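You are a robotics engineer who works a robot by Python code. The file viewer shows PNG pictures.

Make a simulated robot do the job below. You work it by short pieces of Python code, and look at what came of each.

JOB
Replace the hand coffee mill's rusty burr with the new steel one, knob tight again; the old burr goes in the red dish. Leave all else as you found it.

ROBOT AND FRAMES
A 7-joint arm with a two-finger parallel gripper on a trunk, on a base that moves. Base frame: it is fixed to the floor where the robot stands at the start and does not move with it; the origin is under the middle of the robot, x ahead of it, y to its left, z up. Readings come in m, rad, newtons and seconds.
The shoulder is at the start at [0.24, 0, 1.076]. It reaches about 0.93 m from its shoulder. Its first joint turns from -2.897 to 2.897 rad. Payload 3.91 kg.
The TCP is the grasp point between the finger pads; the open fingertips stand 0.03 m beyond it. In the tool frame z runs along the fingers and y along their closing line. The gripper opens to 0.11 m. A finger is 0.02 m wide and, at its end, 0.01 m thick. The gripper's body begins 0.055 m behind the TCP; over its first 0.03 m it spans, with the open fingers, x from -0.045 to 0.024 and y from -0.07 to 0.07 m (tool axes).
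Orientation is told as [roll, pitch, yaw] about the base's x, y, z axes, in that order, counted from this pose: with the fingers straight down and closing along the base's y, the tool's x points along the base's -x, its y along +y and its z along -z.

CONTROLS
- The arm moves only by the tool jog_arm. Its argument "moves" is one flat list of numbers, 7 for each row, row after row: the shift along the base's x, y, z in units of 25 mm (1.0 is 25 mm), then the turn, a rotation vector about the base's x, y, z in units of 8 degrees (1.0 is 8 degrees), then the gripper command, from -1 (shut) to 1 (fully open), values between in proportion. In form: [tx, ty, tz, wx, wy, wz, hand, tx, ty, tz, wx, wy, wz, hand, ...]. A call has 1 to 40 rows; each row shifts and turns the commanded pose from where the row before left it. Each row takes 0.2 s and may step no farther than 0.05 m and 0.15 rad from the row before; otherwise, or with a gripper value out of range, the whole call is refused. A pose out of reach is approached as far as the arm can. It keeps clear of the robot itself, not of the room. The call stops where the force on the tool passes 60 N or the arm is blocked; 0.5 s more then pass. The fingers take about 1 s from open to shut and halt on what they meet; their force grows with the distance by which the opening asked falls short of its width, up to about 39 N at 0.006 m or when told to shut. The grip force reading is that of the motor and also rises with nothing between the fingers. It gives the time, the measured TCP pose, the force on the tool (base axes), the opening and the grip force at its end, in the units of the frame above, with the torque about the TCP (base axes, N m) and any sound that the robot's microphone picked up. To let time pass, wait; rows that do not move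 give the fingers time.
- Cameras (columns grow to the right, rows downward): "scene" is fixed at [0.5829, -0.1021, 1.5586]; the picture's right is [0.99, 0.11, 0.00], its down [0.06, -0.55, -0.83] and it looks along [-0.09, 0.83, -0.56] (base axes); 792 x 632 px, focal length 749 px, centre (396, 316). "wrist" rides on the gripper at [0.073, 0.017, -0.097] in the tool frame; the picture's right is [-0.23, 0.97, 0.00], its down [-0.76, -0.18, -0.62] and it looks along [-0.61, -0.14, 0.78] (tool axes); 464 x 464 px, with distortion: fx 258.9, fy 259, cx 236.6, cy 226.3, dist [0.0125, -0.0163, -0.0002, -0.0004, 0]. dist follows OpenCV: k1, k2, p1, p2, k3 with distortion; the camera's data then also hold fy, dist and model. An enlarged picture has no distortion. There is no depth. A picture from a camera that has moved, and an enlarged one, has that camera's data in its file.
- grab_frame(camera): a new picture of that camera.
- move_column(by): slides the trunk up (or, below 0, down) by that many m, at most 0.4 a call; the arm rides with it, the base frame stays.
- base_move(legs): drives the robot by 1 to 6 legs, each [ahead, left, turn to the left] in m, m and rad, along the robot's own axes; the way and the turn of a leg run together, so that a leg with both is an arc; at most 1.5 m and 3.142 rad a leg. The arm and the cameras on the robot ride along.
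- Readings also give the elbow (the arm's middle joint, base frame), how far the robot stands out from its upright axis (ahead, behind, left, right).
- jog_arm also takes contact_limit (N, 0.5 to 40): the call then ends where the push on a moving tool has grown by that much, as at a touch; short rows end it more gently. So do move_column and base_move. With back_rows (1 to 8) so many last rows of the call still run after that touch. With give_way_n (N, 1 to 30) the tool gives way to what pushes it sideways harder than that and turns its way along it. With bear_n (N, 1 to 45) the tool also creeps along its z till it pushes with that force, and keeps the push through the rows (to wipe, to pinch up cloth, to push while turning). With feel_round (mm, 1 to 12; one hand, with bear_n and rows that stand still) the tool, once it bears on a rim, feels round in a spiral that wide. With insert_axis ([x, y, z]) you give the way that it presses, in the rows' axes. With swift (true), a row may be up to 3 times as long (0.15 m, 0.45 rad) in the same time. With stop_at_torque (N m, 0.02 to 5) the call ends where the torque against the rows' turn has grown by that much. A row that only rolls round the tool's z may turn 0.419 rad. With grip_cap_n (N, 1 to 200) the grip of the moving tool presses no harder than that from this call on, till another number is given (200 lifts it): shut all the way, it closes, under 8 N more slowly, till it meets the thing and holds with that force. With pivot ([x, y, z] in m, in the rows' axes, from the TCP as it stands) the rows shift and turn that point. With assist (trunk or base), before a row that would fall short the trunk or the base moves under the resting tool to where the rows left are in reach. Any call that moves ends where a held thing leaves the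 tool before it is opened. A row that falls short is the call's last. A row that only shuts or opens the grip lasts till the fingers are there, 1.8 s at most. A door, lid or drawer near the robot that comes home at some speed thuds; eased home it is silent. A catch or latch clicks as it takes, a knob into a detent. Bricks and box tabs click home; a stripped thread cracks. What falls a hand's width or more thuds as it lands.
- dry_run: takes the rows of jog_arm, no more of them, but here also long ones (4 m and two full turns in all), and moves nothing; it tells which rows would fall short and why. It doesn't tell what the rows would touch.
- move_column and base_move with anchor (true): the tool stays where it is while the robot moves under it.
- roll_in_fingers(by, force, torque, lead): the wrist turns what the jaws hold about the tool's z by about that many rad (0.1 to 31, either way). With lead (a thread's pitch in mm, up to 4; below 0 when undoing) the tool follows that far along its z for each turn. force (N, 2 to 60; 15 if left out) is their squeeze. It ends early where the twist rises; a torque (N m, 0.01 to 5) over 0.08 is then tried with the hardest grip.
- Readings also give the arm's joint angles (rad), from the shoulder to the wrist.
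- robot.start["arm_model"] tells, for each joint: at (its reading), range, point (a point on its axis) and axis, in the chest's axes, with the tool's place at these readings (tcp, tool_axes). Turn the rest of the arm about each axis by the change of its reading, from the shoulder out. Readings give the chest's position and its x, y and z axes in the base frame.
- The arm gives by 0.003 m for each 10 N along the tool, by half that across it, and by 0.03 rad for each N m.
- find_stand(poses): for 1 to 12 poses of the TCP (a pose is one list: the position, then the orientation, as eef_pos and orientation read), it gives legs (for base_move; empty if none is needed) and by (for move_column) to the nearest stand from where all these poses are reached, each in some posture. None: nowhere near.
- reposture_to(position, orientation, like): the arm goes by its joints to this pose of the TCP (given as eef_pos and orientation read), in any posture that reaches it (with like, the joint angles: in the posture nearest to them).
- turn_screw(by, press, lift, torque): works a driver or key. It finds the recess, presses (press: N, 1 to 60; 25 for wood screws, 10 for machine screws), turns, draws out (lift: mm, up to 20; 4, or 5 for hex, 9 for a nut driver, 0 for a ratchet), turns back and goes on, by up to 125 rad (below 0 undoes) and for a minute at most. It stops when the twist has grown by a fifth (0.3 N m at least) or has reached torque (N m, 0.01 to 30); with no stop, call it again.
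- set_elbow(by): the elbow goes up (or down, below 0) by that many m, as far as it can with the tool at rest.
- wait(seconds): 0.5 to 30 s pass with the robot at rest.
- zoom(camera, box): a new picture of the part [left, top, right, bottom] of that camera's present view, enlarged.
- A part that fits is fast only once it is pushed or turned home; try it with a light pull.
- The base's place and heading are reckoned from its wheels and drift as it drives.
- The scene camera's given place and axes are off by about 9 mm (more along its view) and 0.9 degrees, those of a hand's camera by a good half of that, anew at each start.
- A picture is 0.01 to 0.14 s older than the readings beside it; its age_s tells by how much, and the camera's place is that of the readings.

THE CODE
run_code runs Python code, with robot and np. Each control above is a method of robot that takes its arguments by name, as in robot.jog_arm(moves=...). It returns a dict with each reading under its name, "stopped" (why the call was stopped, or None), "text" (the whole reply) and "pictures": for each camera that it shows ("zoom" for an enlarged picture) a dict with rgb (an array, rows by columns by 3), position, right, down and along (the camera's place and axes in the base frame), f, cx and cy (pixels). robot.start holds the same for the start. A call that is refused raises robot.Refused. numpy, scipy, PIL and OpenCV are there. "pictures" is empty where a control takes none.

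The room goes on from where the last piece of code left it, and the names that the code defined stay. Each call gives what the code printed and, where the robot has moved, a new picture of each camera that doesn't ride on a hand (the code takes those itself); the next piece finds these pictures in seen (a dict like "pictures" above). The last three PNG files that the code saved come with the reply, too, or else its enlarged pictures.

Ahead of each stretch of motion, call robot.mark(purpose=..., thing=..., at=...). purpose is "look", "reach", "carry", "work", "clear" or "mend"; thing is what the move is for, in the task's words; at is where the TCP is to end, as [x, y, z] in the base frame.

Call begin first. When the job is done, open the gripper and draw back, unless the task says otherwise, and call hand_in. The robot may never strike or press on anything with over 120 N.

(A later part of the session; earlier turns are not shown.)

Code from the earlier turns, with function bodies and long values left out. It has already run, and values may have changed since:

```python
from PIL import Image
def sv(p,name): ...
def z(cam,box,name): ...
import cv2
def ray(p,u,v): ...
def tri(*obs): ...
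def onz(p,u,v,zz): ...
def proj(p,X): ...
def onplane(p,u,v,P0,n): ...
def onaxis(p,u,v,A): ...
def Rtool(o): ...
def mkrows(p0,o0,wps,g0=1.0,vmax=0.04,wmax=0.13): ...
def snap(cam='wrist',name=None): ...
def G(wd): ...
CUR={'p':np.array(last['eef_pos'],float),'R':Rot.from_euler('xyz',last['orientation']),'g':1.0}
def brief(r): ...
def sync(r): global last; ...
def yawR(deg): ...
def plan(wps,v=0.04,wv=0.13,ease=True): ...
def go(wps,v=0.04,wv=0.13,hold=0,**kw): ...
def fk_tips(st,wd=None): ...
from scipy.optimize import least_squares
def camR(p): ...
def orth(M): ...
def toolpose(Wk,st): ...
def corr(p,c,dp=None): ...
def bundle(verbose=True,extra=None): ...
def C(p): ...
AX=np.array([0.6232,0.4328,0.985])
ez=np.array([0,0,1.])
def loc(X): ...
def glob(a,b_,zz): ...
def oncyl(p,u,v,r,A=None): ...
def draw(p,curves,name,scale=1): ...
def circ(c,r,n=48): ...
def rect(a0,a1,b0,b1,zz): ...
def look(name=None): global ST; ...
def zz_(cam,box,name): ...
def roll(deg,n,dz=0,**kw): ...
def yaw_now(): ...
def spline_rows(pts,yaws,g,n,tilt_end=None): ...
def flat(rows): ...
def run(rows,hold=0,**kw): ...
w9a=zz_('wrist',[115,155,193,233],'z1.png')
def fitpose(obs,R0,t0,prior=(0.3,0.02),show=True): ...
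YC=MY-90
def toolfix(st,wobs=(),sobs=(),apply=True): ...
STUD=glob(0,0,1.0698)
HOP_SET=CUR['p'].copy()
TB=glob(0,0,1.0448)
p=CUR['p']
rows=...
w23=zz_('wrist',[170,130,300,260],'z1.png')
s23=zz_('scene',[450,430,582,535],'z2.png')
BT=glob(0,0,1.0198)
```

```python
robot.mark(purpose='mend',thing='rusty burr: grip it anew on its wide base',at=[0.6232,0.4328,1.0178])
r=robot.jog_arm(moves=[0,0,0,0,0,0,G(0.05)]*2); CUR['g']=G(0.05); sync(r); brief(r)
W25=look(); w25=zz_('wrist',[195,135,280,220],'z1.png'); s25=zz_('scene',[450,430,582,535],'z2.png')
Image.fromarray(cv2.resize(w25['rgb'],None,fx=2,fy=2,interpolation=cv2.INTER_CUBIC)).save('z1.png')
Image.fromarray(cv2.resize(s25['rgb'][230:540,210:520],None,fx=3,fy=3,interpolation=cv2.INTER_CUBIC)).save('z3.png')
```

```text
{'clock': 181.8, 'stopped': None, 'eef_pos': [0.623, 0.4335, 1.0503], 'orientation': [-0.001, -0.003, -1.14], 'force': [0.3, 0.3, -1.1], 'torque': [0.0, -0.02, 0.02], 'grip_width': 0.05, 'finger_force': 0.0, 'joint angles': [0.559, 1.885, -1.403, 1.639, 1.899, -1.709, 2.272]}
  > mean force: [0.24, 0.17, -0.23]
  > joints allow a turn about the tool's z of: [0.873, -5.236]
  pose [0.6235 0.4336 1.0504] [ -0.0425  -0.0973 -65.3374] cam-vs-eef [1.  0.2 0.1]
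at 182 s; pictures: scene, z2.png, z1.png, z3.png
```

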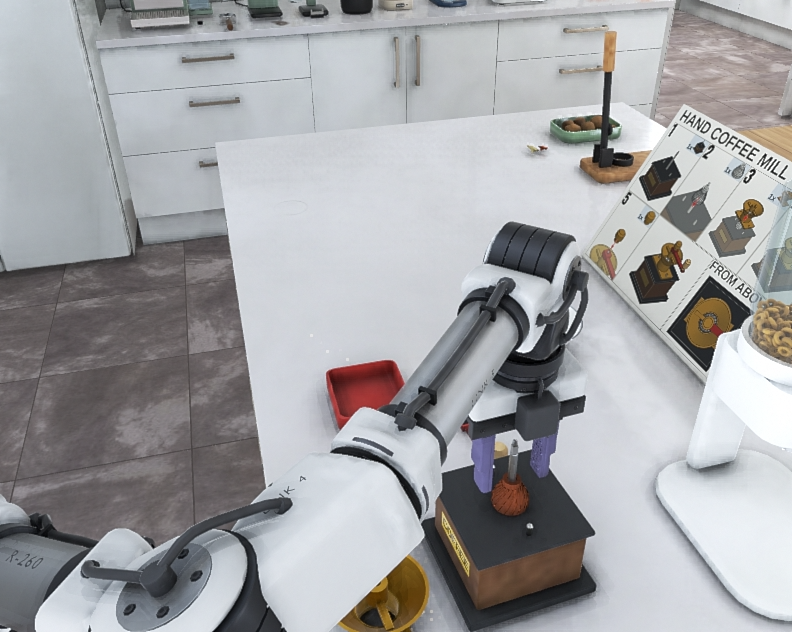

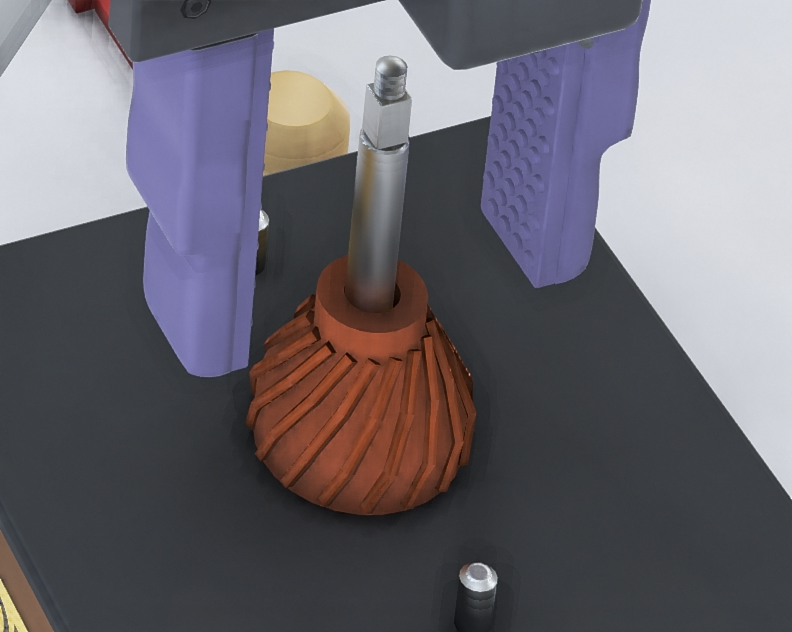

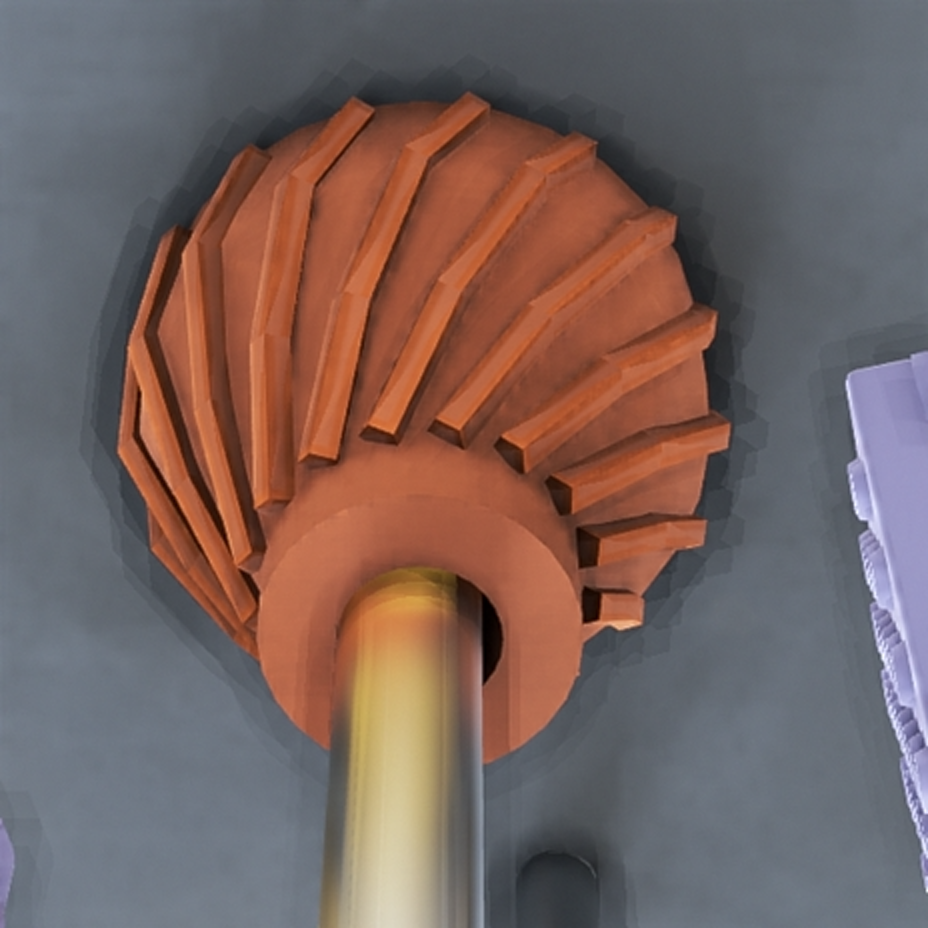

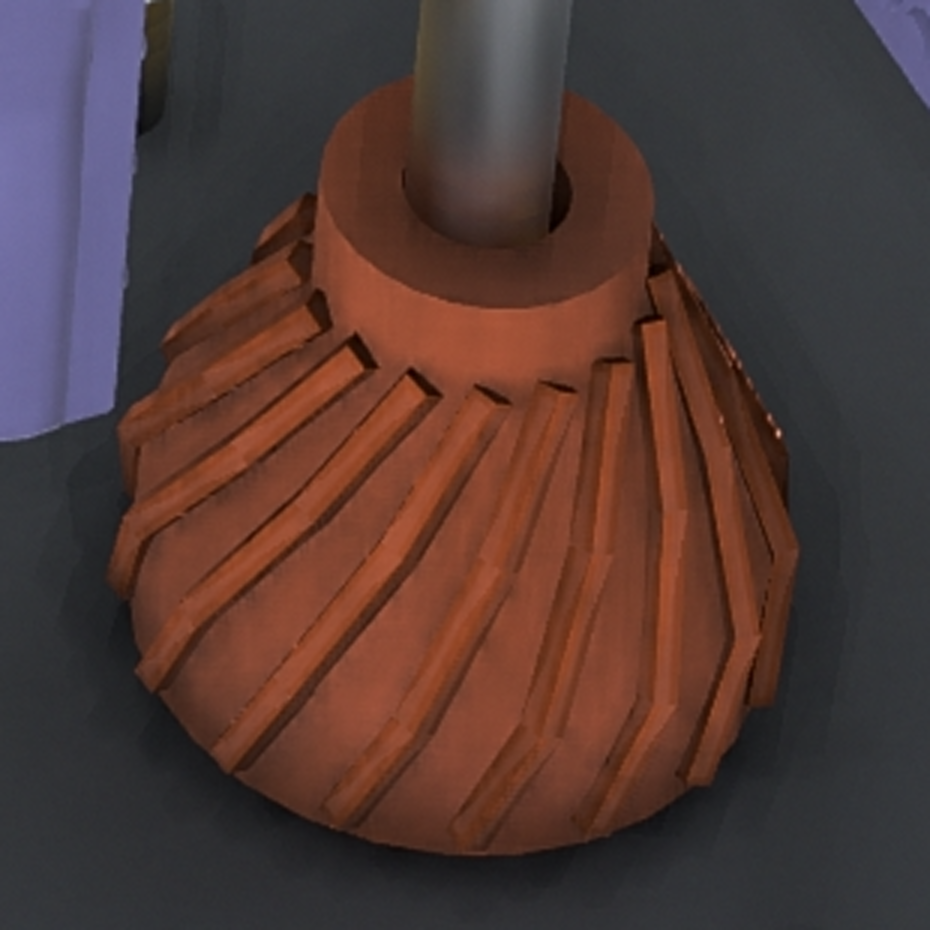

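```python
toolfix(ST,[(w25,glob(0.0005,0,1.0198),210,317)],[(s25,1,1,480,210),(s25,-1,1,535,289)])
Ab=glob(0.0005,0,0)
def fitcirc(groups):
    def res(x): return [np.linalg.norm((onz(C(p),u,v,x[0])-Ab)[:2])-x[1] for p,pts in groups for u,v in pts]
    s=least_squares(res,[0.995,0.018],x_scale=0.001); print(s.x,(np.array(s.fun)*1000).round(1))
W_=lambda L:[(u/2,v/2) for u,v in L]; S_=lambda L:[(210+u/3,230+v/3) for u,v in L]
fitcirc([(w25,W_([(292,180),(412,150),(530,166),(195,245),(137,345),(126,445)])),(s25,S_([(412,730),(537,740),(657,708),(745,642),(790,548),(185,622),(130,535)]))])
fitcirc([(w25,W_([(358,100),(477,95),(585,137),(668,212),(713,312),(252,150),(175,232)])),(s25,S_([(338,815),(470,842),(590,828),(700,778),(765,700),(228,765),(148,680)]))])
fitcirc([(w25,W_([(320,455),(382,430),(450,422),(515,440),(563,482),(270,500),(248,555)])),(s25,S_([(365,360),(425,395),(492,403),(560,392),(615,362),(652,322),(318,322)]))])
t,Rt=ST['T']
for q in [(135,63),(455,69)]:
    for zt in (-0.055,): print(Rt.T@(onplane(C(s25),*q,t+Rt@[0,0,zt],Rt[:,2])-t))
print('apex',onaxis(C(s25),391,62,AX)[0])
```

```text
fix mm [-0.81 -0.24 -0.11] deg [-0.    0.01  0.01] res [ 0.7  0.2  0.8 -0.3  0.7  0.1] -> loc [-0.0002  0.0007  1.0503]
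[0.9961 0.0183] [-0.5 -0.4 -0.3 -0.1  0.   0.2 -0.2  0.1  0.1  0.  -0.   0.5  0.5]
[0.9879 0.0182] [-0.1 -0.  -0.1 -0.1  0.1 -0.2 -0.1 -0.2 -0.  -0.1  0.1  0.2  0.3  0.3]
[1.0131 0.0096] [-0.4 -0.5 -0.2  0.  -0.   0.   0.3 -0.1  0.3  0.1 -0.  -0.2  0.1  0.3]
[-0.0214 -0.054  -0.055 ]
[-0.0383 -0.0109 -0.055 ]
apex [0.6232 0.4328 1.0702]
at 182 s; pictures: none, as the robot has not moved
```

```python
TB=glob(0.0002,0,1.0180)
r=go([(glob(0.0002,0,1.027),yawR(YC),G(0.046),0.012)])
CUR['p']=glob(0.0002,0,1.027)
r=go([(TB,None,G(0.046),0.003)],contact_limit=4,hold=1)
W26=look(); s26=zz_('scene',[450,430,582,535],'z2.png'); w26=zz_('wrist',[160,150,310,300],'z1.png')
```

```text
{'clock': 182.7, 'stopped': None, 'eef_pos': [0.6234, 0.4334, 1.023], 'orientation': [0.0, -0.001, -1.131], 'force': [-0.3, 0.3, -0.3], 'torque': [0.02, 0.01, 0.06], 'grip_width': 0.0459, 'finger_force': 0.2, 'joint angles': [0.564, 1.843, -1.433, 1.672, 1.855, -1.677, 2.274]}
  > joints allow a turn about the tool's z of: [0.873, -5.236]
  err mm [ 0.0186  0.5158 -4.    ] deg [-0.0519 -0.0243  0.2985]
{'clock': 184.0, 'stopped': "stopped in row 4: the force on the tool changed by as much as was asked; the commanded pose now lies on the row's line, as far along as the tool got", 'eef_pos': [0.6238, 0.433, 1.0183], 'orientation': [0.0, -0.001, -1.131], 'force': [-1.2, -0.7, 1.3], 'torque': [0.01, 0.05, 0.01], 'grip_width': 0.0458, 'finger_force': 0.0, 'joint angles': [0.562, 1.834, -1.438, 1.674, 1.847, -1.674, 2.276]}
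  > joints allow a turn about the tool's z of: [0.873, -5.236]
  > stopped in row 4: the force on the tool changed by as much as was asked; the commanded pose now lies on the row's line, as far along as the tool got
  err mm [0.4186 0.1158 0.3   ] deg [0. 0. 0.]
  pose [0.6244 0.4329 1.0177] [ -0.0223  -0.0736 -64.8014] cam-vs-eef [ 1.3 -0.3 -1.2]
at 184 s; pictures: scene, z2.png, z1.png
```

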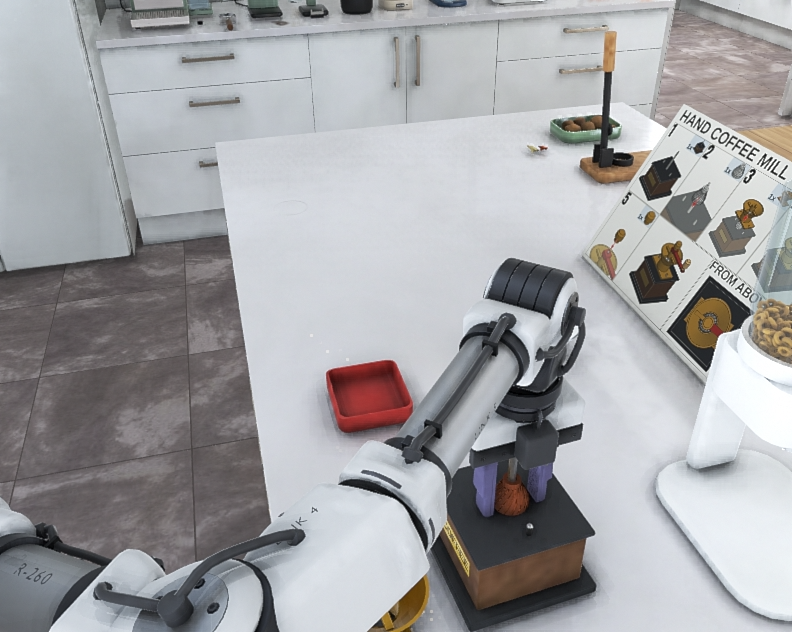

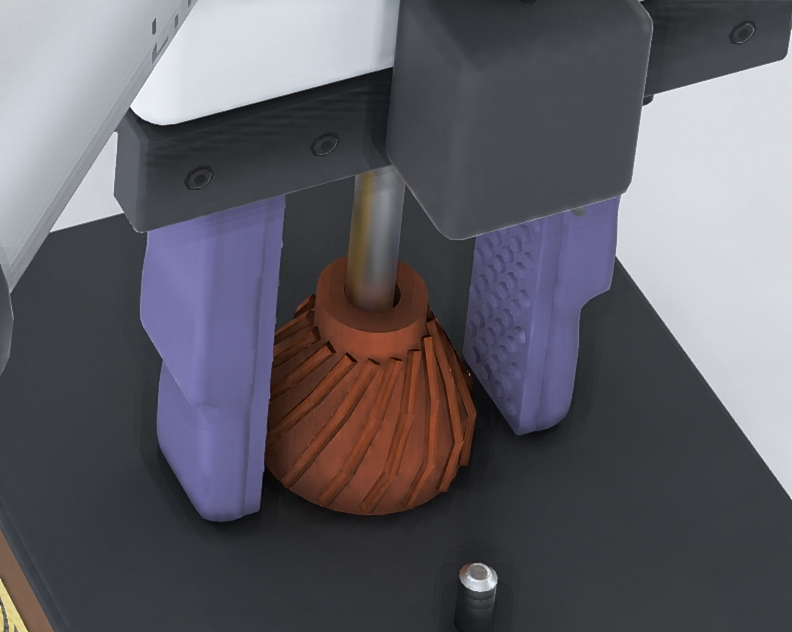

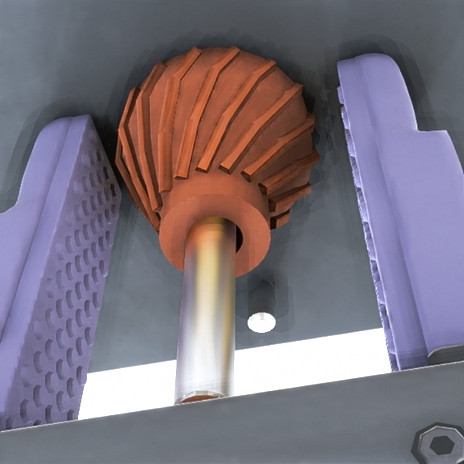

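```python
toolfix(ST,[(w26,glob(0.0005,0,1.0198),214,234),(w26,glob(-0.0003,-0.0418,0.9975),261,322)],[(s26,-1,1,518,434)])
r=go([(glob(0.0003,0,CUR['p'][2]+0.0007),None,-1)],hold=3,grip_cap_n=25)
W27=look(); s27=zz_('scene',[450,430,582,535],'z2.png'); w27=zz_('wrist',[160,150,310,300],'z1.png')
```

```text
fix mm [ 0.11 -0.08 -0.14] deg [ 0.03  0.02 -0.  ] res [ 0.7  1.  -0.4 -1.2  0.7  0.1] -> loc [ 0.0012 -0.0006  1.0176]
{'clock': 184.8, 'stopped': None, 'eef_pos': [0.6231, 0.4346, 1.0196], 'orientation': [-0.002, -0.001, -1.129], 'force': [0.2, 0.2, -0.4], 'torque': [0.02, 0.0, 0.0], 'grip_width': 0.0354, 'finger_force': 22.9, 'joint angles': [0.562, 1.836, -1.435, 1.677, 1.848, -1.676, 2.279]}
  > mean force: [-0.25, -0.18, 0.14]
  > joints allow a turn about the tool's z of: [0.873, -5.236]
  err mm [-0.3721  1.6737  1.3258] deg [-0.0523  0.0668  0.1189]
  pose [0.6236 0.4348 1.0195] [ -0.0522  -0.0604 -64.7515] cam-vs-eef [ 1.   0.5 -0.2]
at 185 s; pictures: scene, z2.png, z1.png
```

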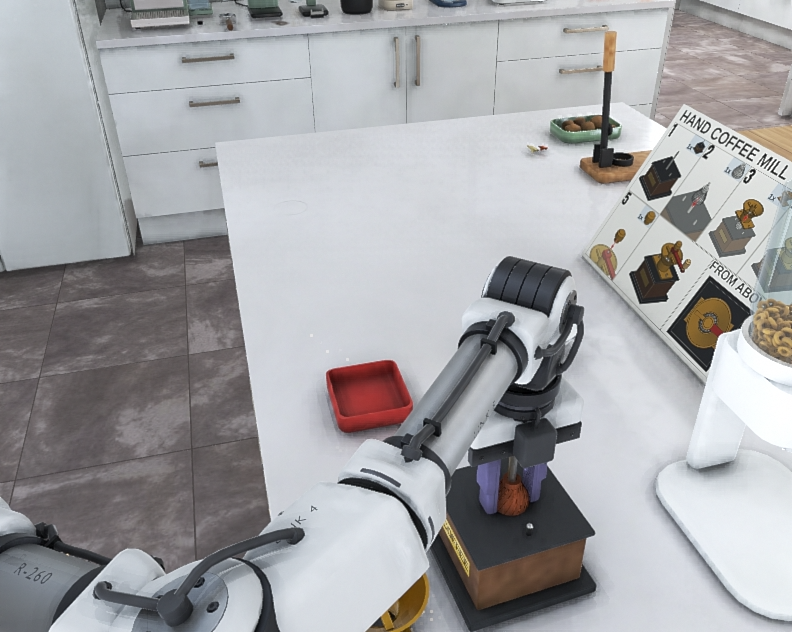

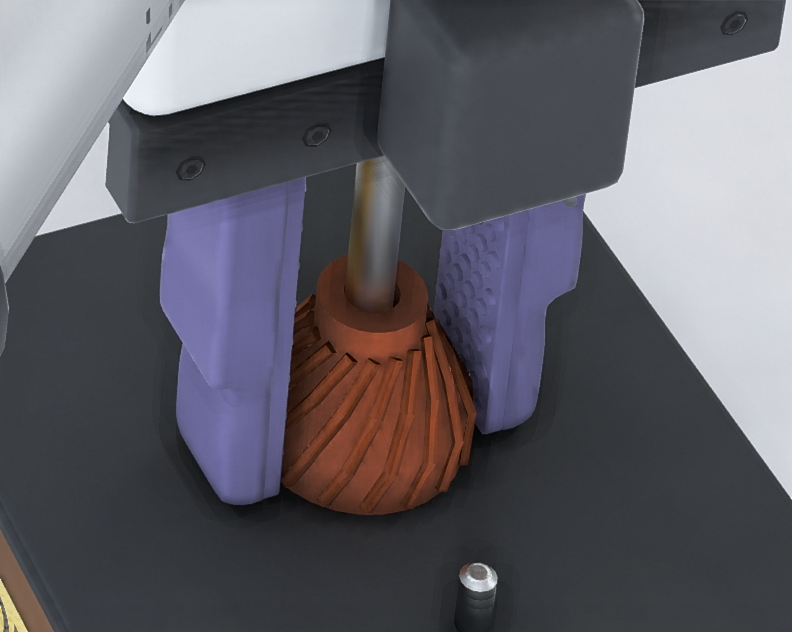

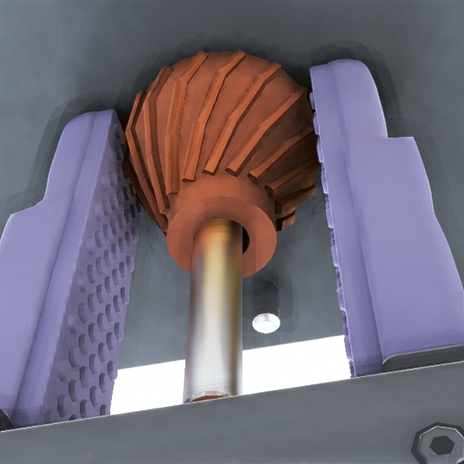

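```python
DISH=np.array([0.4446,0.680,0.0])
robot.mark(purpose='carry',thing='rusty burr: into the red dish',at=[0.4446,0.680,0.937])
p=CUR['p']
r=go([((p[0],p[1],1.075),None,-1,0.005)],contact_limit=6)
W28=look(); s28=zz_('scene',[450,410,582,515],'z2.png'); w28=zz_('wrist',[160,150,310,300],'z1.png')
```

```text
{'clock': 187.6, 'stopped': None, 'eef_pos': [0.6233, 0.4346, 1.0739], 'orientation': [-0.002, -0.001, -1.129], 'force': [-2.7, -0.5, -0.3], 'torque': [0.01, 0.02, 0.02], 'grip_width': 0.0354, 'finger_force': 23.1, 'joint angles': [0.546, 1.902, -1.37, 1.604, 1.915, -1.752, 2.253]}
  > joints allow a turn about the tool's z of: [0.873, -5.236]
  err mm [-0.3227 -0.2472 -1.1   ] deg [-0.0239  0.0577  0.0645]
  pose [0.624  0.4349 1.0735] [ -0.0854  -0.0841 -64.7182] cam-vs-eef [ 1.4  0.6 -0.7]
at 188 s; pictures: scene, z2.png, z1.png
```

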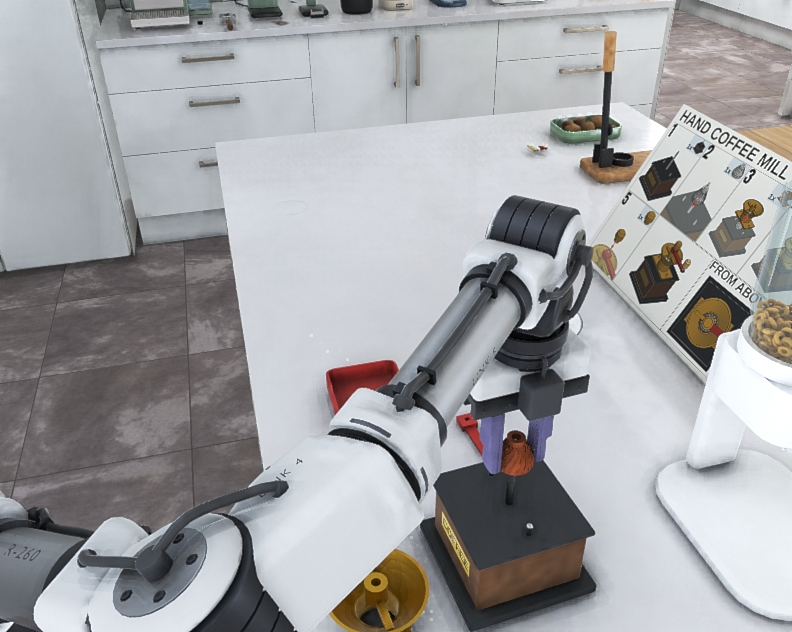

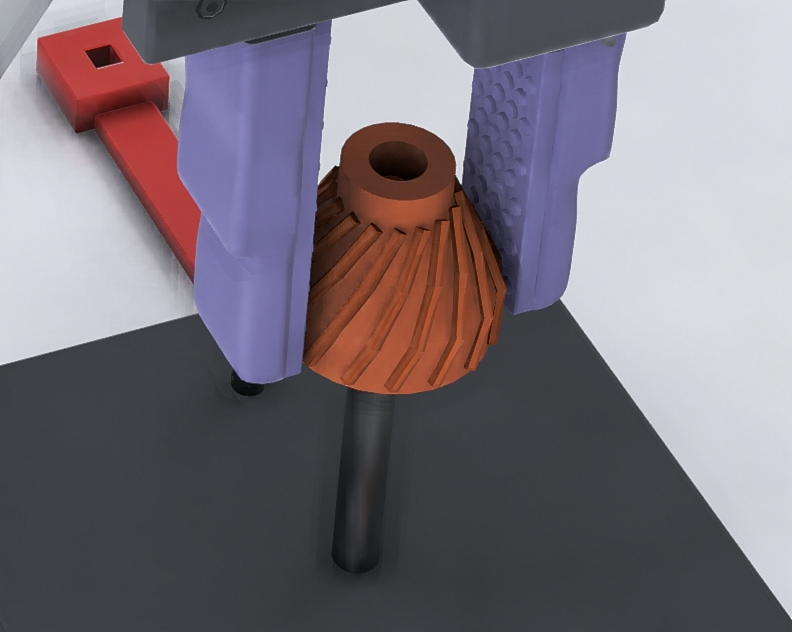

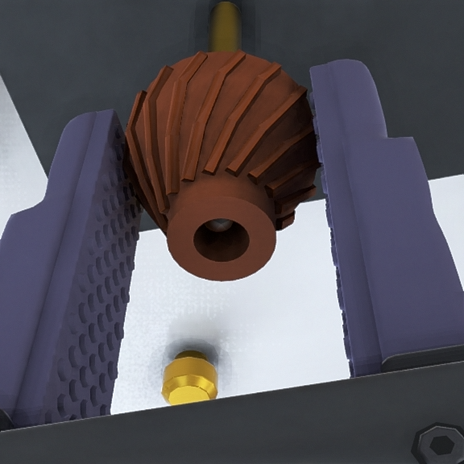

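```python
DISH=np.array([0.445,0.681,0.0])
p=CUR['p']-np.array([0.0005,0.0003,0])
rows=spline_rows([(p[0],p[1],1.095),(p[0],p[1],1.118),(0.57,0.51,1.12),(0.46,0.665,1.05),(0.445,0.681,0.975)],[yaw_now()]*3+[-55,-28,-25],-1,16)
rows+=[[0,0,-0.6,0,0,0,-1],[0,0,-0.4,0,0,0,-1]]
print(len(rows),robot.dry_run(moves=flat(rows))['text'])
print(np.array([loc(q) for q in CUR['p']+np.cumsum(np.array(rows)[:,:3]*0.025,axis=0)])[:8])
```

```text
18 every row is in reach
[[ 0.001   0.0015  1.1003]
 [ 0.0008  0.0027  1.1184]
 [-0.0027  0.0216  1.1193]
 [-0.0086  0.0535  1.1198]
 [-0.0145  0.0858  1.12  ]
 [-0.0193  0.112   1.1191]
 [-0.0242  0.1399  1.1153]
 [-0.0291  0.1686  1.1088]]
at 188 s; pictures: scene
```

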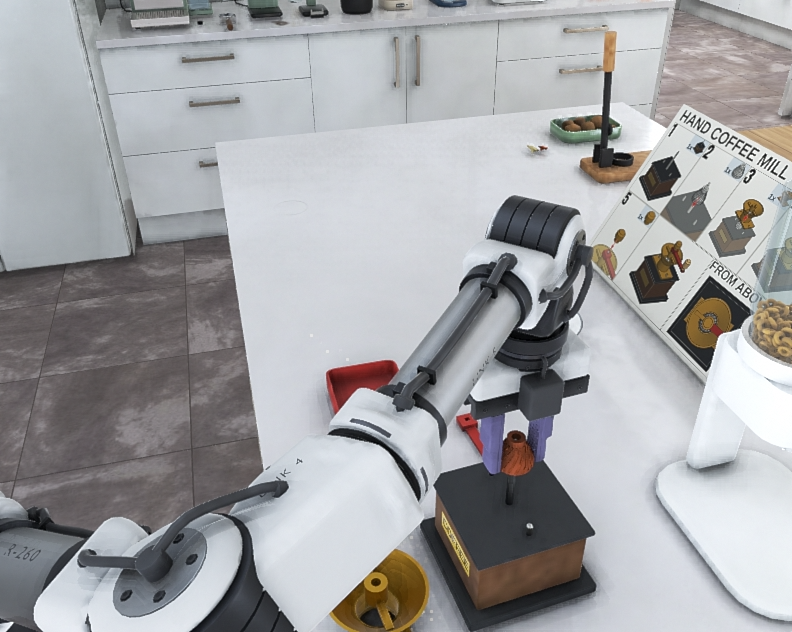

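```python
def chain(first,pts,yaws,g,n=None,tilt_end=None):
    """straight waypoints first, then a smooth path"""
    rows,p,R,_=plan(first); keep=dict(CUR); CUR['p']=p; CUR['R']=R
    rows+=spline_rows(pts,yaws,g,n,tilt_end); CUR.update(keep); return rows
rows=chain([((p[0],p[1],1.116),None,-1,0.011)],[(p[0]-0.004,p[1]+0.006,1.126),(0.57,0.51,1.12),(0.46,0.665,1.05),(0.445,0.681,0.975)],[yaw_now()]*2+[-55,-28,-25],-1,14)
rows+=[[0,0,-0.6,0,0,0,-1],[0,0,-0.4,0,0,0,-1]]
r=run(rows)
W29=look('w.png')
```

```text
{'clock': 191.9, 'stopped': None, 'eef_pos': [0.4423, 0.6805, 0.9503], 'orientation': [0.001, -0.002, -0.436], 'force': [0.4, -0.8, -1.6], 'torque': [0.01, -0.01, 0.04], 'grip_width': 0.0354, 'finger_force': 22.7, 'joint angles': [-0.021, 1.782, -1.552, 1.763, 1.778, -1.552, 2.224]}
  > joints allow a turn about the tool's z of: [0.873, -5.236]
  pose [0.4424 0.6805 0.9499] [  0.0612  -0.1132 -25.0333] cam-vs-eef [ 0.3 -0.  -0.8]
at 192 s; pictures: scene, w.png
```

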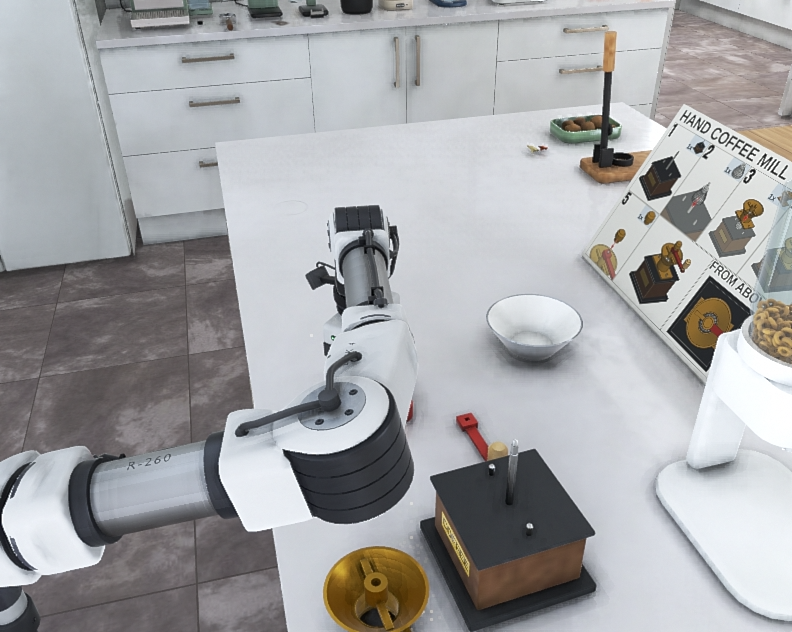

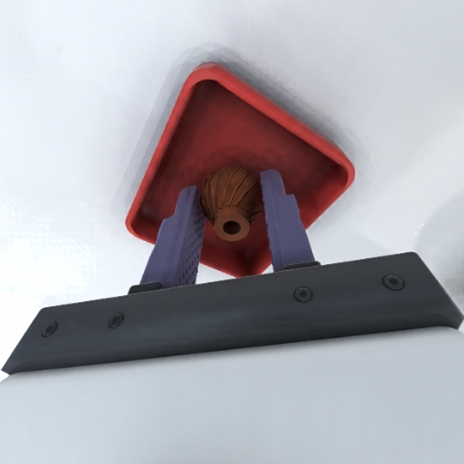

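```python
r=go([((0.4435,0.6808,0.928),None,-1,0.0025)],contact_limit=3)
robot.mark(purpose='clear',thing='rusty burr',at=[0.4435,0.6808,1.0])
r=go([(CUR['p'],None,G(0.047))],hold=1)
W30=look('w.png')
robot.mark(purpose='reach',thing='new steel burr',at=[0.7455,0.064,0.936])
p=CUR['p']
rows=spline_rows([(p[0],p[1],0.99),(0.48,0.60,1.10),(0.56,0.43,1.135),(0.67,0.21,1.10),(0.735,0.08,1.03),(0.743,0.066,1.0)],[yaw_now()]+[-25]*6,G(0.047),22)
print(len(rows),robot.dry_run(moves=flat(rows))['text'])
r=run(rows,hold=1)
W31=look('w.png'); w31=zz_('wrist',[170,90,300,220],'z1.png')
```

```text
{'clock': 194.0, 'stopped': "stopped in row 8: the force on the tool changed by as much as was asked; the commanded pose now lies on the row's line, as far along as the tool got", 'eef_pos': [0.4447, 0.6816, 0.936], 'orientation': [0.0, -0.003, -0.438], 'force': [-0.3, 0.6, 0.5], 'torque': [-0.03, 0.0, 0.03], 'grip_width': 0.0354, 'finger_force': 23.2, 'joint angles': [-0.024, 1.759, -1.569, 1.763, 1.754, -1.538, 2.224]}
  > joints allow a turn about the tool's z of: [0.873, -5.236]
  > stopped in row 8: the force on the tool changed by as much as was asked; the commanded pose now lies on the row's line, as far along as the tool got
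  err mm [1.2 0.8 8. ] deg [-0.0802 -0.0272 -0.0624]
{'clock': 195.0, 'stopped': None, 'eef_pos': [0.4444, 0.681, 0.9364], 'orientation': [0.0, -0.003, -0.438], 'force': [-0.1, 0.3, -1.4], 'torque': [-0.01, 0.01, 0.01], 'grip_width': 0.0467, 'finger_force': 0.1, 'joint angles': [-0.024, 1.759, -1.569, 1.759, 1.752, -1.538, 2.22]}
  > mean force: [-0.42, 0.18, -0.22]
  > joints allow a turn about the tool's z of: [0.873, -5.236]
  err mm [-0.3 -0.6  0.4] deg [0. 0. 0.]
  pose [0.4454 0.6806 0.9362] [ -0.0041  -0.0968 -25.0861] cam-vs-eef [ 2.  -0.7 -0.5]
22 every row is in reach
{'clock': 200.0, 'stopped': None, 'eef_pos': [0.7403, 0.0675, 0.9995], 'orientation': [0.001, -0.002, -0.436], 'force': [-0.2, 0.6, -0.1], 'torque': [-0.03, 0.0, -0.01], 'grip_width': 0.0467, 'finger_force': 0.1, 'joint angles': [0.883, 1.742, -1.478, 1.079, 1.681, -1.731, 0.651]}
  > joints allow a turn about the tool's z of: [2.269, -3.665]
  pose [0.7412 0.067  0.9998] [  0.0401  -0.0737 -24.9902] cam-vs-eef [ 1.7 -0.9  0.5]
at 200 s; pictures: scene, w.png, z1.png
```

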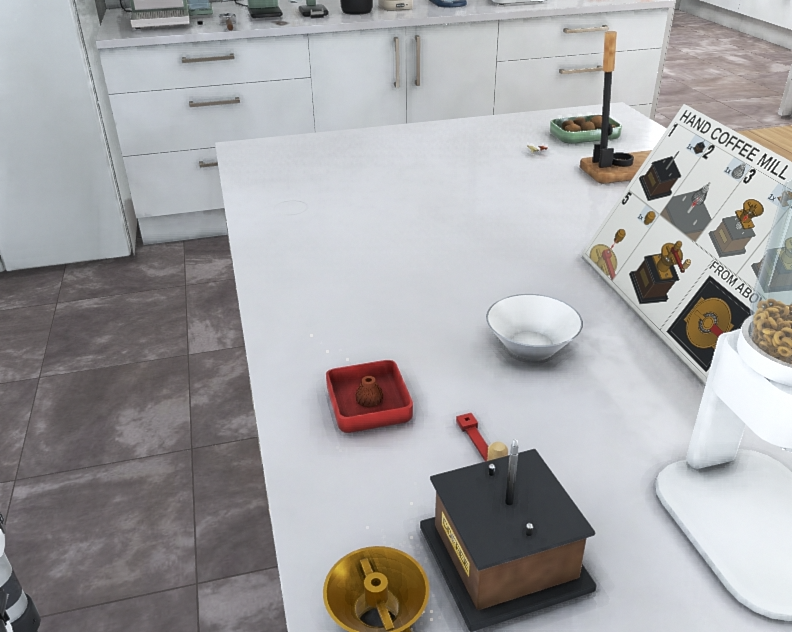

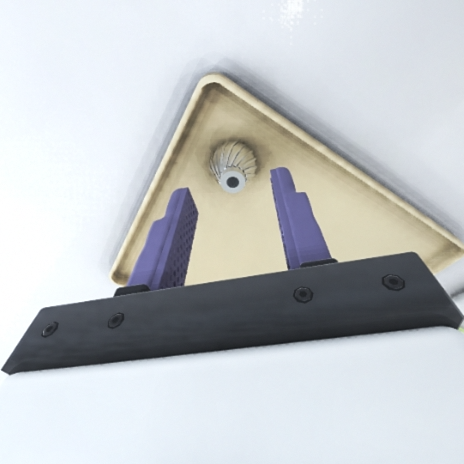

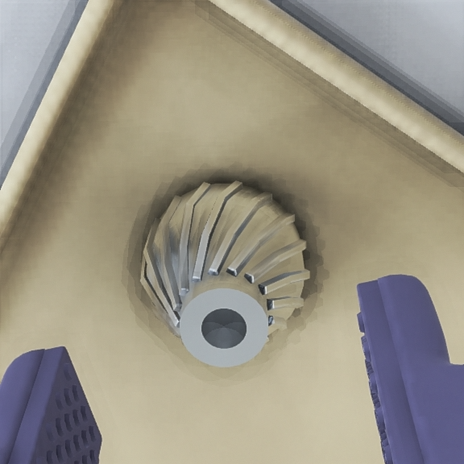

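```python
NB,e=tri((C(w31),224,328),(C(w9a),212,296)); print(NB,e)
for h in (0.935,0.937,0.939):
    Q=np.array([onz(C(w31),*q,h) for q in [(180,327),(268,327),(224,288),(224,367)]]); print(h,Q.mean(0),np.linalg.norm(Q[0]-Q[1]),np.linalg.norm(Q[2]-Q[3]))
rimpts=[onz(C(W31),*q,0.911) for q in [(197,95),(128,262),(228,86),(440,234)]]
print(rimpts)
for a_,b_ in [(rimpts[0],rimpts[1]),(rimpts[2],rimpts[3])]:
    d=(b_-a_)[:2]; d/=np.linalg.norm(d); v=(NB-a_)[:2]; print('rim dist',abs(d[0]*v[1]-d[1]*v[0]),np.degrees(np.arctan2(d[1],d[0])))
s31=zz_('scene',[460,425,592,550],'z2.png')
print('stud',loc(onaxis(C(s31),332,99,AX)[0]))
```

```text
[0.7527 0.0575 0.9293] [0.0001, 0.0001]
0.935 [0.7503 0.0596 0.935 ] 0.01791783702771329 0.018107479527768162
0.937 [0.7495 0.0603 0.937 ] 0.017703945180630936 0.017891323848028027
0.939 [0.7487 0.061  0.939 ] 0.017490053333548663 0.0176751681682879
[array([0.6942, 0.0732, 0.911 ]), array([ 0.7664, -0.0958,  0.911 ]), array([0.7029, 0.093 , 0.911 ]), array([0.9279, 0.1733, 0.911 ])]
rim dist 0.04755555557245823 -66.89220567461895
rim dist 0.050205234388154246 19.641914713023297
stud [-0.0012  0.0007  1.0644]
at 200 s; pictures: z2.png
```

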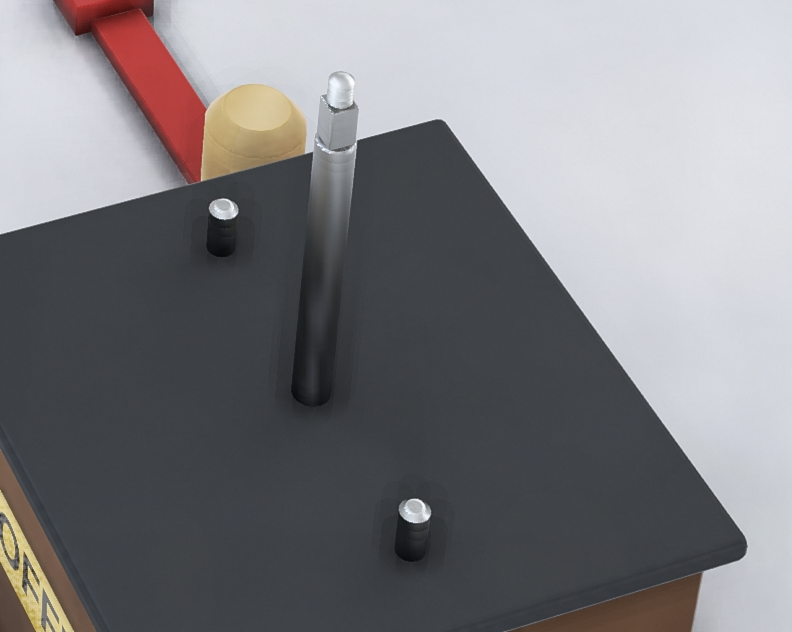

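```python
r=go([((0.7497,0.0601,0.972),yawR(-25),G(0.047),0.016),((0.7497,0.0601,0.946),yawR(-25),G(0.047),0.012)],hold=1)
W32=look(); w32=zz_('wrist',[160,150,310,300],'z1.png')
```

```text
{'clock': 201.3, 'stopped': None, 'eef_pos': [0.752, 0.0581, 0.946], 'orientation': [-0.001, -0.004, -0.436], 'force': [-0.8, 0.2, -0.8], 'torque': [0.01, 0.02, -0.04], 'grip_width': 0.0467, 'finger_force': 0.0, 'joint angles': [0.869, 1.667, -1.524, 1.047, 1.628, -1.656, 0.621]}
  > joints allow a turn about the tool's z of: [2.443, -3.491]
  err mm [ 2.3 -2.   0. ] deg [-0.1488 -0.1835  0.0189]
  pose [0.7522 0.0576 0.9463] [ -0.0178  -0.1947 -25.038 ] cam-vs-eef [ 0.3 -1.   0.7]
at 201 s; pictures: scene, z1.png
```

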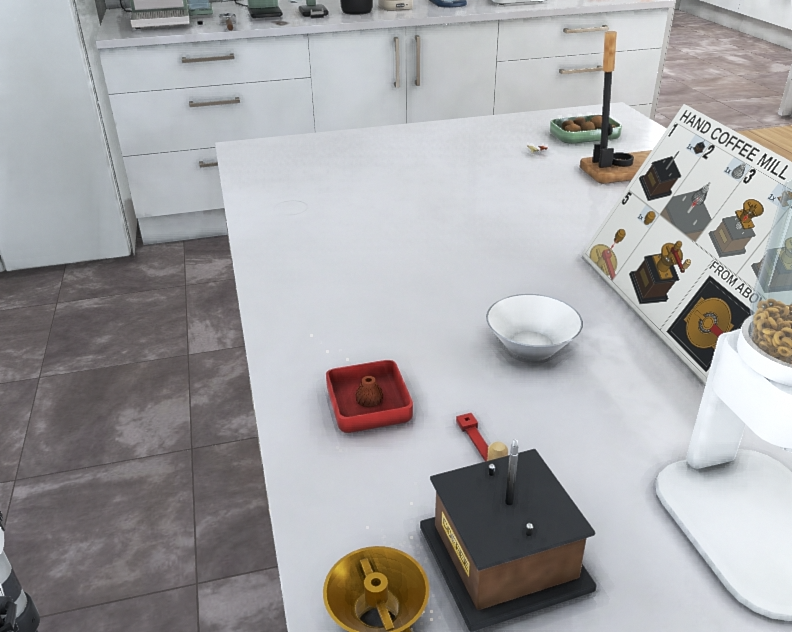

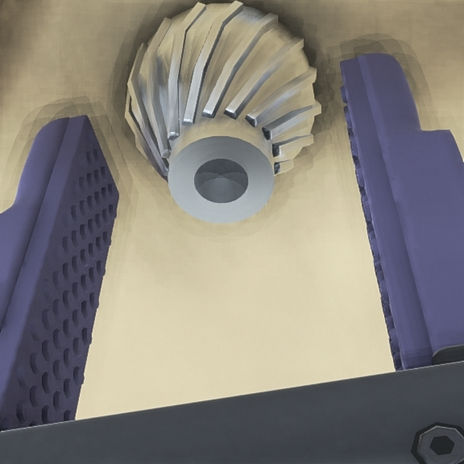

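```python
from scipy.ndimage import map_coordinates, gaussian_filter
def edgepts(p,Xs,Ns,rng=5,minc=6):
    """for model points Xs with outward offsets Ns, find strongest colour edge along the projected normal"""
    q=C(p); im=gaussian_filter(p['rgb'].astype(float),(0.7,0.7,0)); out=[]
    for X,N in zip(Xs,Ns):
        a=proj(q,X); n=proj(q,X+N*1e-3)-a; n/=np.linalg.norm(n)
        s=np.arange(-rng,rng+0.01,0.25); uv=a+s[:,None]*n
        if uv.min()<1 or uv[:,0].max()>im.shape[1]-2 or uv[:,1].max()>im.shape[0]-2: continue
        v=np.stack([map_coordinates(im[...,c],[uv[:,1],uv[:,0]],order=3,prefilter=False) for c in range(3)],1)
        g=np.linalg.norm(np.gradient(v,0.25,axis=0),axis=1); k=g.argmax()
        if g[k]>minc and 0<k<len(s)-1: out.append(uv[k])
    return np.array(out)
def circfit(p,c0,r0,nrm=None,rfix=None,zfix=None,angs=None,rng=5):
    q=C(p); c=np.array(c0,float); r=r0; nrm=ez if nrm is None else nrm
    e1=np.cross(nrm,[0,1,0]); e1/=np.linalg.norm(e1); e2=np.cross(nrm,e1)
    if e1[0]<0: e1,e2=-e1,-e2
    for it in range(3):
        A=np.radians(np.arange(0,360,6) if angs is None else angs); N=np.cos(A)[:,None]*e1+np.sin(A)[:,None]*e2
        uv=edgepts(p,c+r*N,N,rng if it==0 else 2.5)
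        def res(x):
            return np.r_[[(np.linalg.norm(onplane(q,u,v,x[:3],nrm)-x[:3])-x[3])/1e-4 for u,v in uv],[(x[3]-rfix)/1e-6 if rfix else (x[2]-zfix)/1e-6]]
        s=least_squares(res,np.r_[c,r],loss='cauchy',x_scale=1e-3); c,r=s.x[:3],s.x[3]
    print('  circle',c,round(r,5),'n',len(uv),'mad',np.median(np.abs(s.fun)).round(2)); return c,r
def intool(st,X): t,Rt=st['T']; return Rt.T@(np.array(X)-t)
t28=W28['state']['T']; z0=t28[0][2]+0.0005
c28,r28=circfit(w28,onz(C(w28),221,240,z0),0.009,zfix=z0); print(intool(W28['state'],c28))
c32,_=circfit(w32,onz(C(w32),221,180,0.937),r28,rfix=r28); print(intool(W32['state'],c32))
c31,_=circfit(w31,onz(C(w31),224,328,0.937),r28,rfix=r28)
print(tri((C(w31),224,328),(C(w32),221,180)))
print(tri((C(s28),398,161),(C(w28),221,240)),t28[0])
```

```text
circle [0.6245 0.433  1.074 ] 0.00896 n 49 mad 0.01
[-0.0019 -0.0004 -0.0005]
  circle [0.7495 0.0596 0.9375] 0.00896 n 57 mad 0.21
[0.0032 0.0007 0.0088]
  circle [0.7497 0.06   0.9367] 0.00896 n 58 mad 0.06
(array([0.7476, 0.0616, 0.9413]), [0.0002, 0.0002])
(array([0.6242, 0.4333, 1.0743]), [0.0002, 0.0002]) [0.624  0.4349 1.0735]
at 201 s; pictures: none, as the robot has not moved
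```

```python
r=go([((c32[0],c32[1],c32[2]-0.0005),yawR(-25),G(0.043),0.005)],hold=1)
W33=look(); w33=zz_('wrist',[160,150,310,300],'z2.png')
c33,_=circfit(w33,onz(C(w33),*proj(C(w33),c32),0.9373),r28,rfix=r28,rng=10); print(intool(W33['state'],c33))
```

```text
{'clock': 202.0, 'stopped': None, 'eef_pos': [0.7473, 0.0612, 0.9356], 'orientation': [-0.001, -0.002, -0.436], 'force': [-0.5, -0.8, 0.9], 'torque': [-0.02, 0.01, -0.01], 'grip_width': 0.0427, 'finger_force': 0.2, 'joint angles': [0.885, 1.651, -1.525, 1.086, 1.62, -1.646, 0.644]}
  > joints allow a turn about the tool's z of: [2.269, -3.491]
  err mm [-2.2448  1.6198 -1.3947] deg [-0.1003 -0.0797  0.019 ]
  pose [0.748  0.0608 0.9353] [  0.0014  -0.1117 -25.0455] cam-vs-eef [ 1.4 -0.7 -0.6]
  circle [0.7496 0.0597 0.9364] 0.00896 n 59 mad 0.15
[-0.002  -0.0004 -0.001 ]
at 202 s; pictures: scene, z2.png
```

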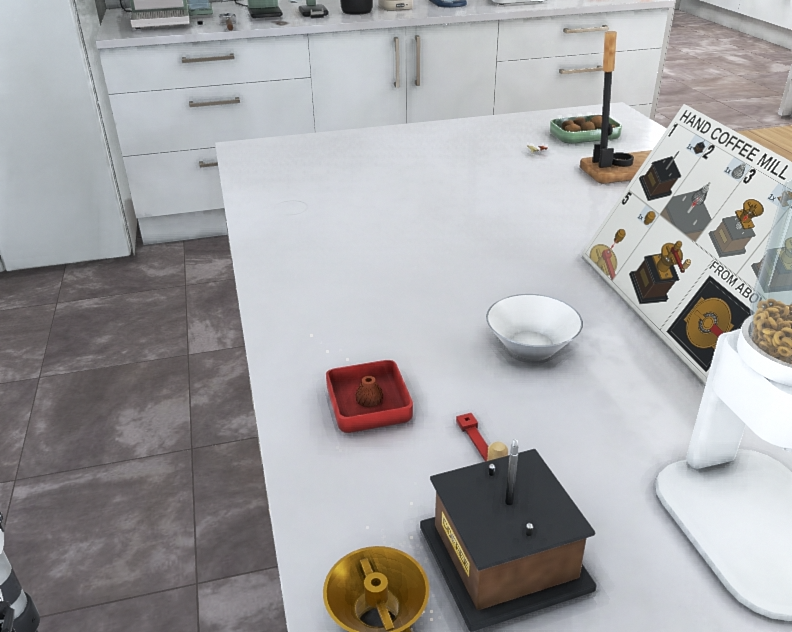

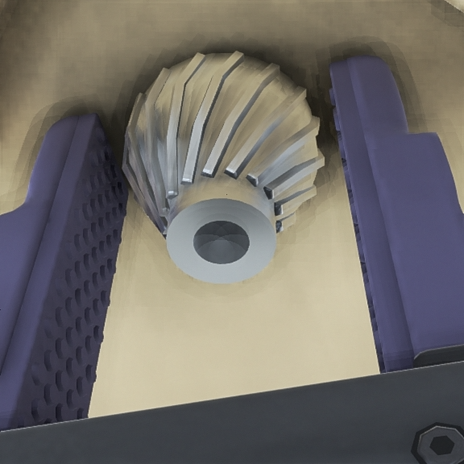

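```python
r=go([(CUR['p'],None,-1)],hold=3,grip_cap_n=28)
W34=look(); w34=zz_('wrist',[160,150,310,300],'z1.png')
c34,_=circfit(w34,onz(C(w34),222,241,CUR['p'][2]+0.001),r28,rfix=r28,rng=8); BT_tool=intool(W34['state'],c34); print(BT_tool)
robot.mark(purpose='carry',thing='new steel burr: onto the shaft',at=[0.6232,0.4328,1.019])
Rt=Rtool([0,0,np.radians(YC)]); off=Rt@np.array([BT_tool[0],BT_tool[1],0]); T=glob(0,0,1.113)-off
p=CUR['p']
rows=spline_rows([(p[0],p[1],0.975),(0.72,0.14,1.08),(0.65,0.34,1.13),(T[0]+0.002,T[1]-0.008,1.128),(T[0],T[1],1.118)],[yaw_now(),-25,-35,-58,YC,YC],-1,17)
rows+=[[0,0,-0.2,0,0,0,-1]]
print(len(rows),robot.dry_run(moves=flat(rows))['text'])
r=run(rows,hold=1)
W35=look(); w35=zz_('wrist',[160,110,310,260],'z2.png'); s35=zz_('scene',[455,380,587,485],'z3.png'); print(T)
```

```text
{'clock': 203.5, 'stopped': None, 'eef_pos': [0.7485, 0.0601, 0.9354], 'orientation': [0.003, 0.005, -0.438], 'force': [0.2, 0.2, -0.3], 'torque': [0.02, 0.0, 0.01], 'grip_width': 0.037, 'finger_force': 21.6, 'joint angles': [0.88, 1.649, -1.524, 1.072, 1.623, -1.653, 0.637]}
  > mean force: [0.11, 0.11, -0.2]
  > joints allow a turn about the tool's z of: [2.269, -3.491]
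  err mm [ 0.5208 -0.7311  0.0892] deg [ 0.3231  0.2884 -0.0503]
  pose [0.7491 0.0597 0.9359] [  0.1826   0.3036 -25.1021] cam-vs-eef [ 1.2 -0.7  1. ]
  circle [0.7503 0.0589 0.9371] 0.00896 n 59 mad 0.02
[-0.0015 -0.0002 -0.0012]
18 every row is in reach
{'clock': 207.5, 'stopped': None, 'eef_pos': [0.6235, 0.4345, 1.1133], 'orientation': [0.002, 0.004, -1.135], 'force': [-0.4, 0.6, -1.1], 'torque': [0.01, 0.0, 0.0], 'grip_width': 0.037, 'finger_force': 21.2, 'joint angles': [0.546, 2.018, -1.395, 1.538, 2.019, -1.742, 2.208]}
  > joints allow a turn about the tool's z of: [0.873, -5.236]
  pose [0.6238 0.434  1.1127] [  0.0878   0.2339 -65.0761] cam-vs-eef [ 0.5 -1.  -1.2]
[0.6228 0.4342 1.113 ]
at 208 s; pictures: scene, z1.png, z2.png, z3.png
```

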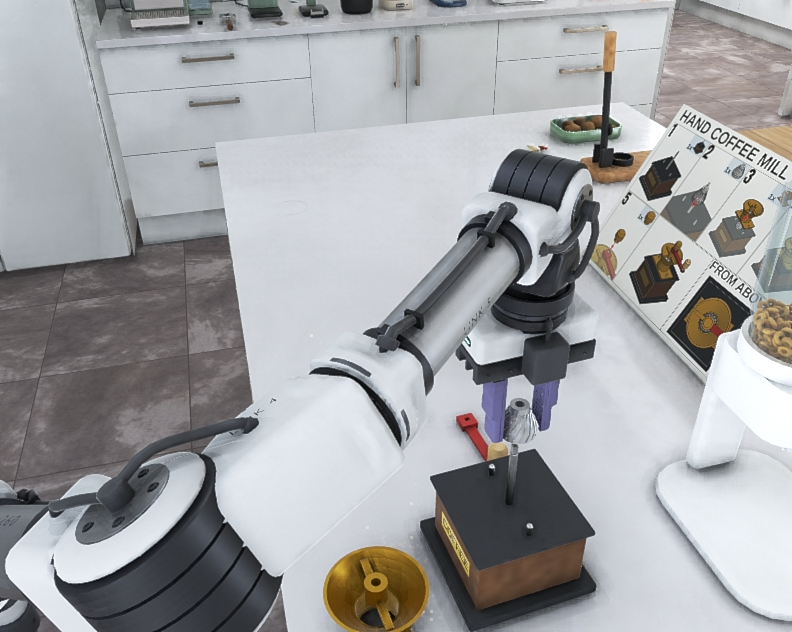

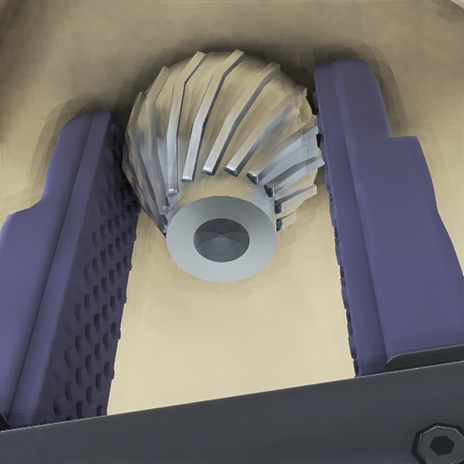

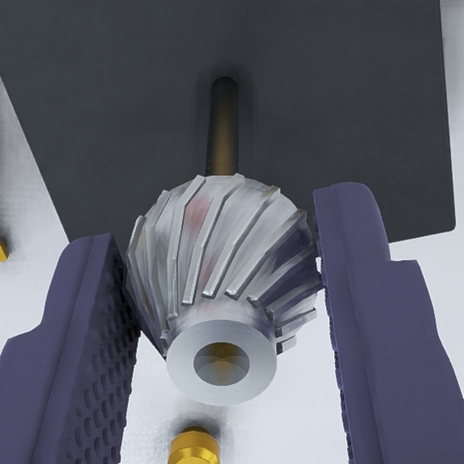

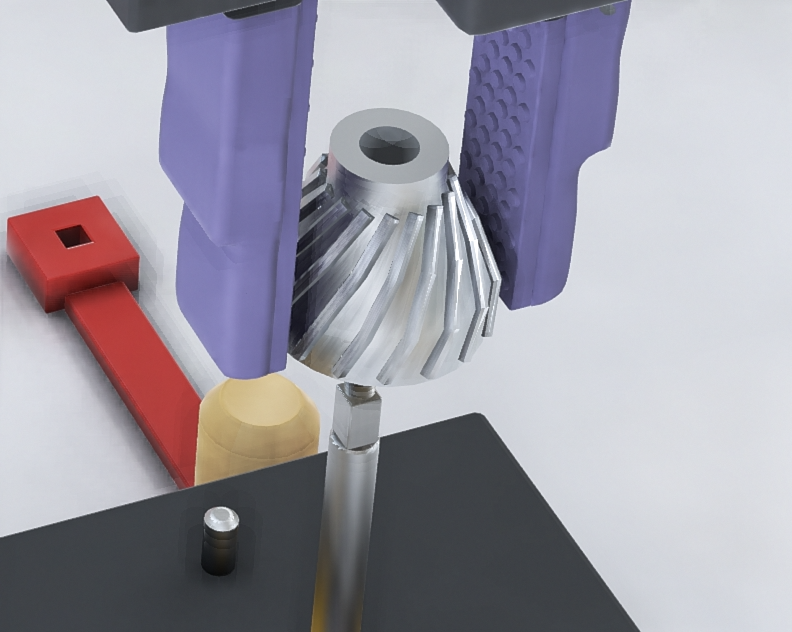

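```python
w35b=zz_('wrist',[150,40,330,220],'z1.png')
print('pred shaft base',proj(C(w35),glob(0,0,0.985)),'pin',proj(C(w35b),glob(-0.0003,0.0415,0.9975)))
X,e=tri((C(s35),389,145),(C(w35),221,363)); print(loc(X),e,intool(ST,X))
print('stud by scene',loc(onaxis(C(s31),341,78,AX)[0]))
```

```text
pred shaft base [225.7783  85.0344] pin [179.1267 129.2534]
[ 0.001  -0.0001  1.1144] [0.0001, 0.0001] [-0.0009  0.     -0.0017]
stud by scene [-0.      0.      1.0699]
at 208 s; pictures: z1.png
```

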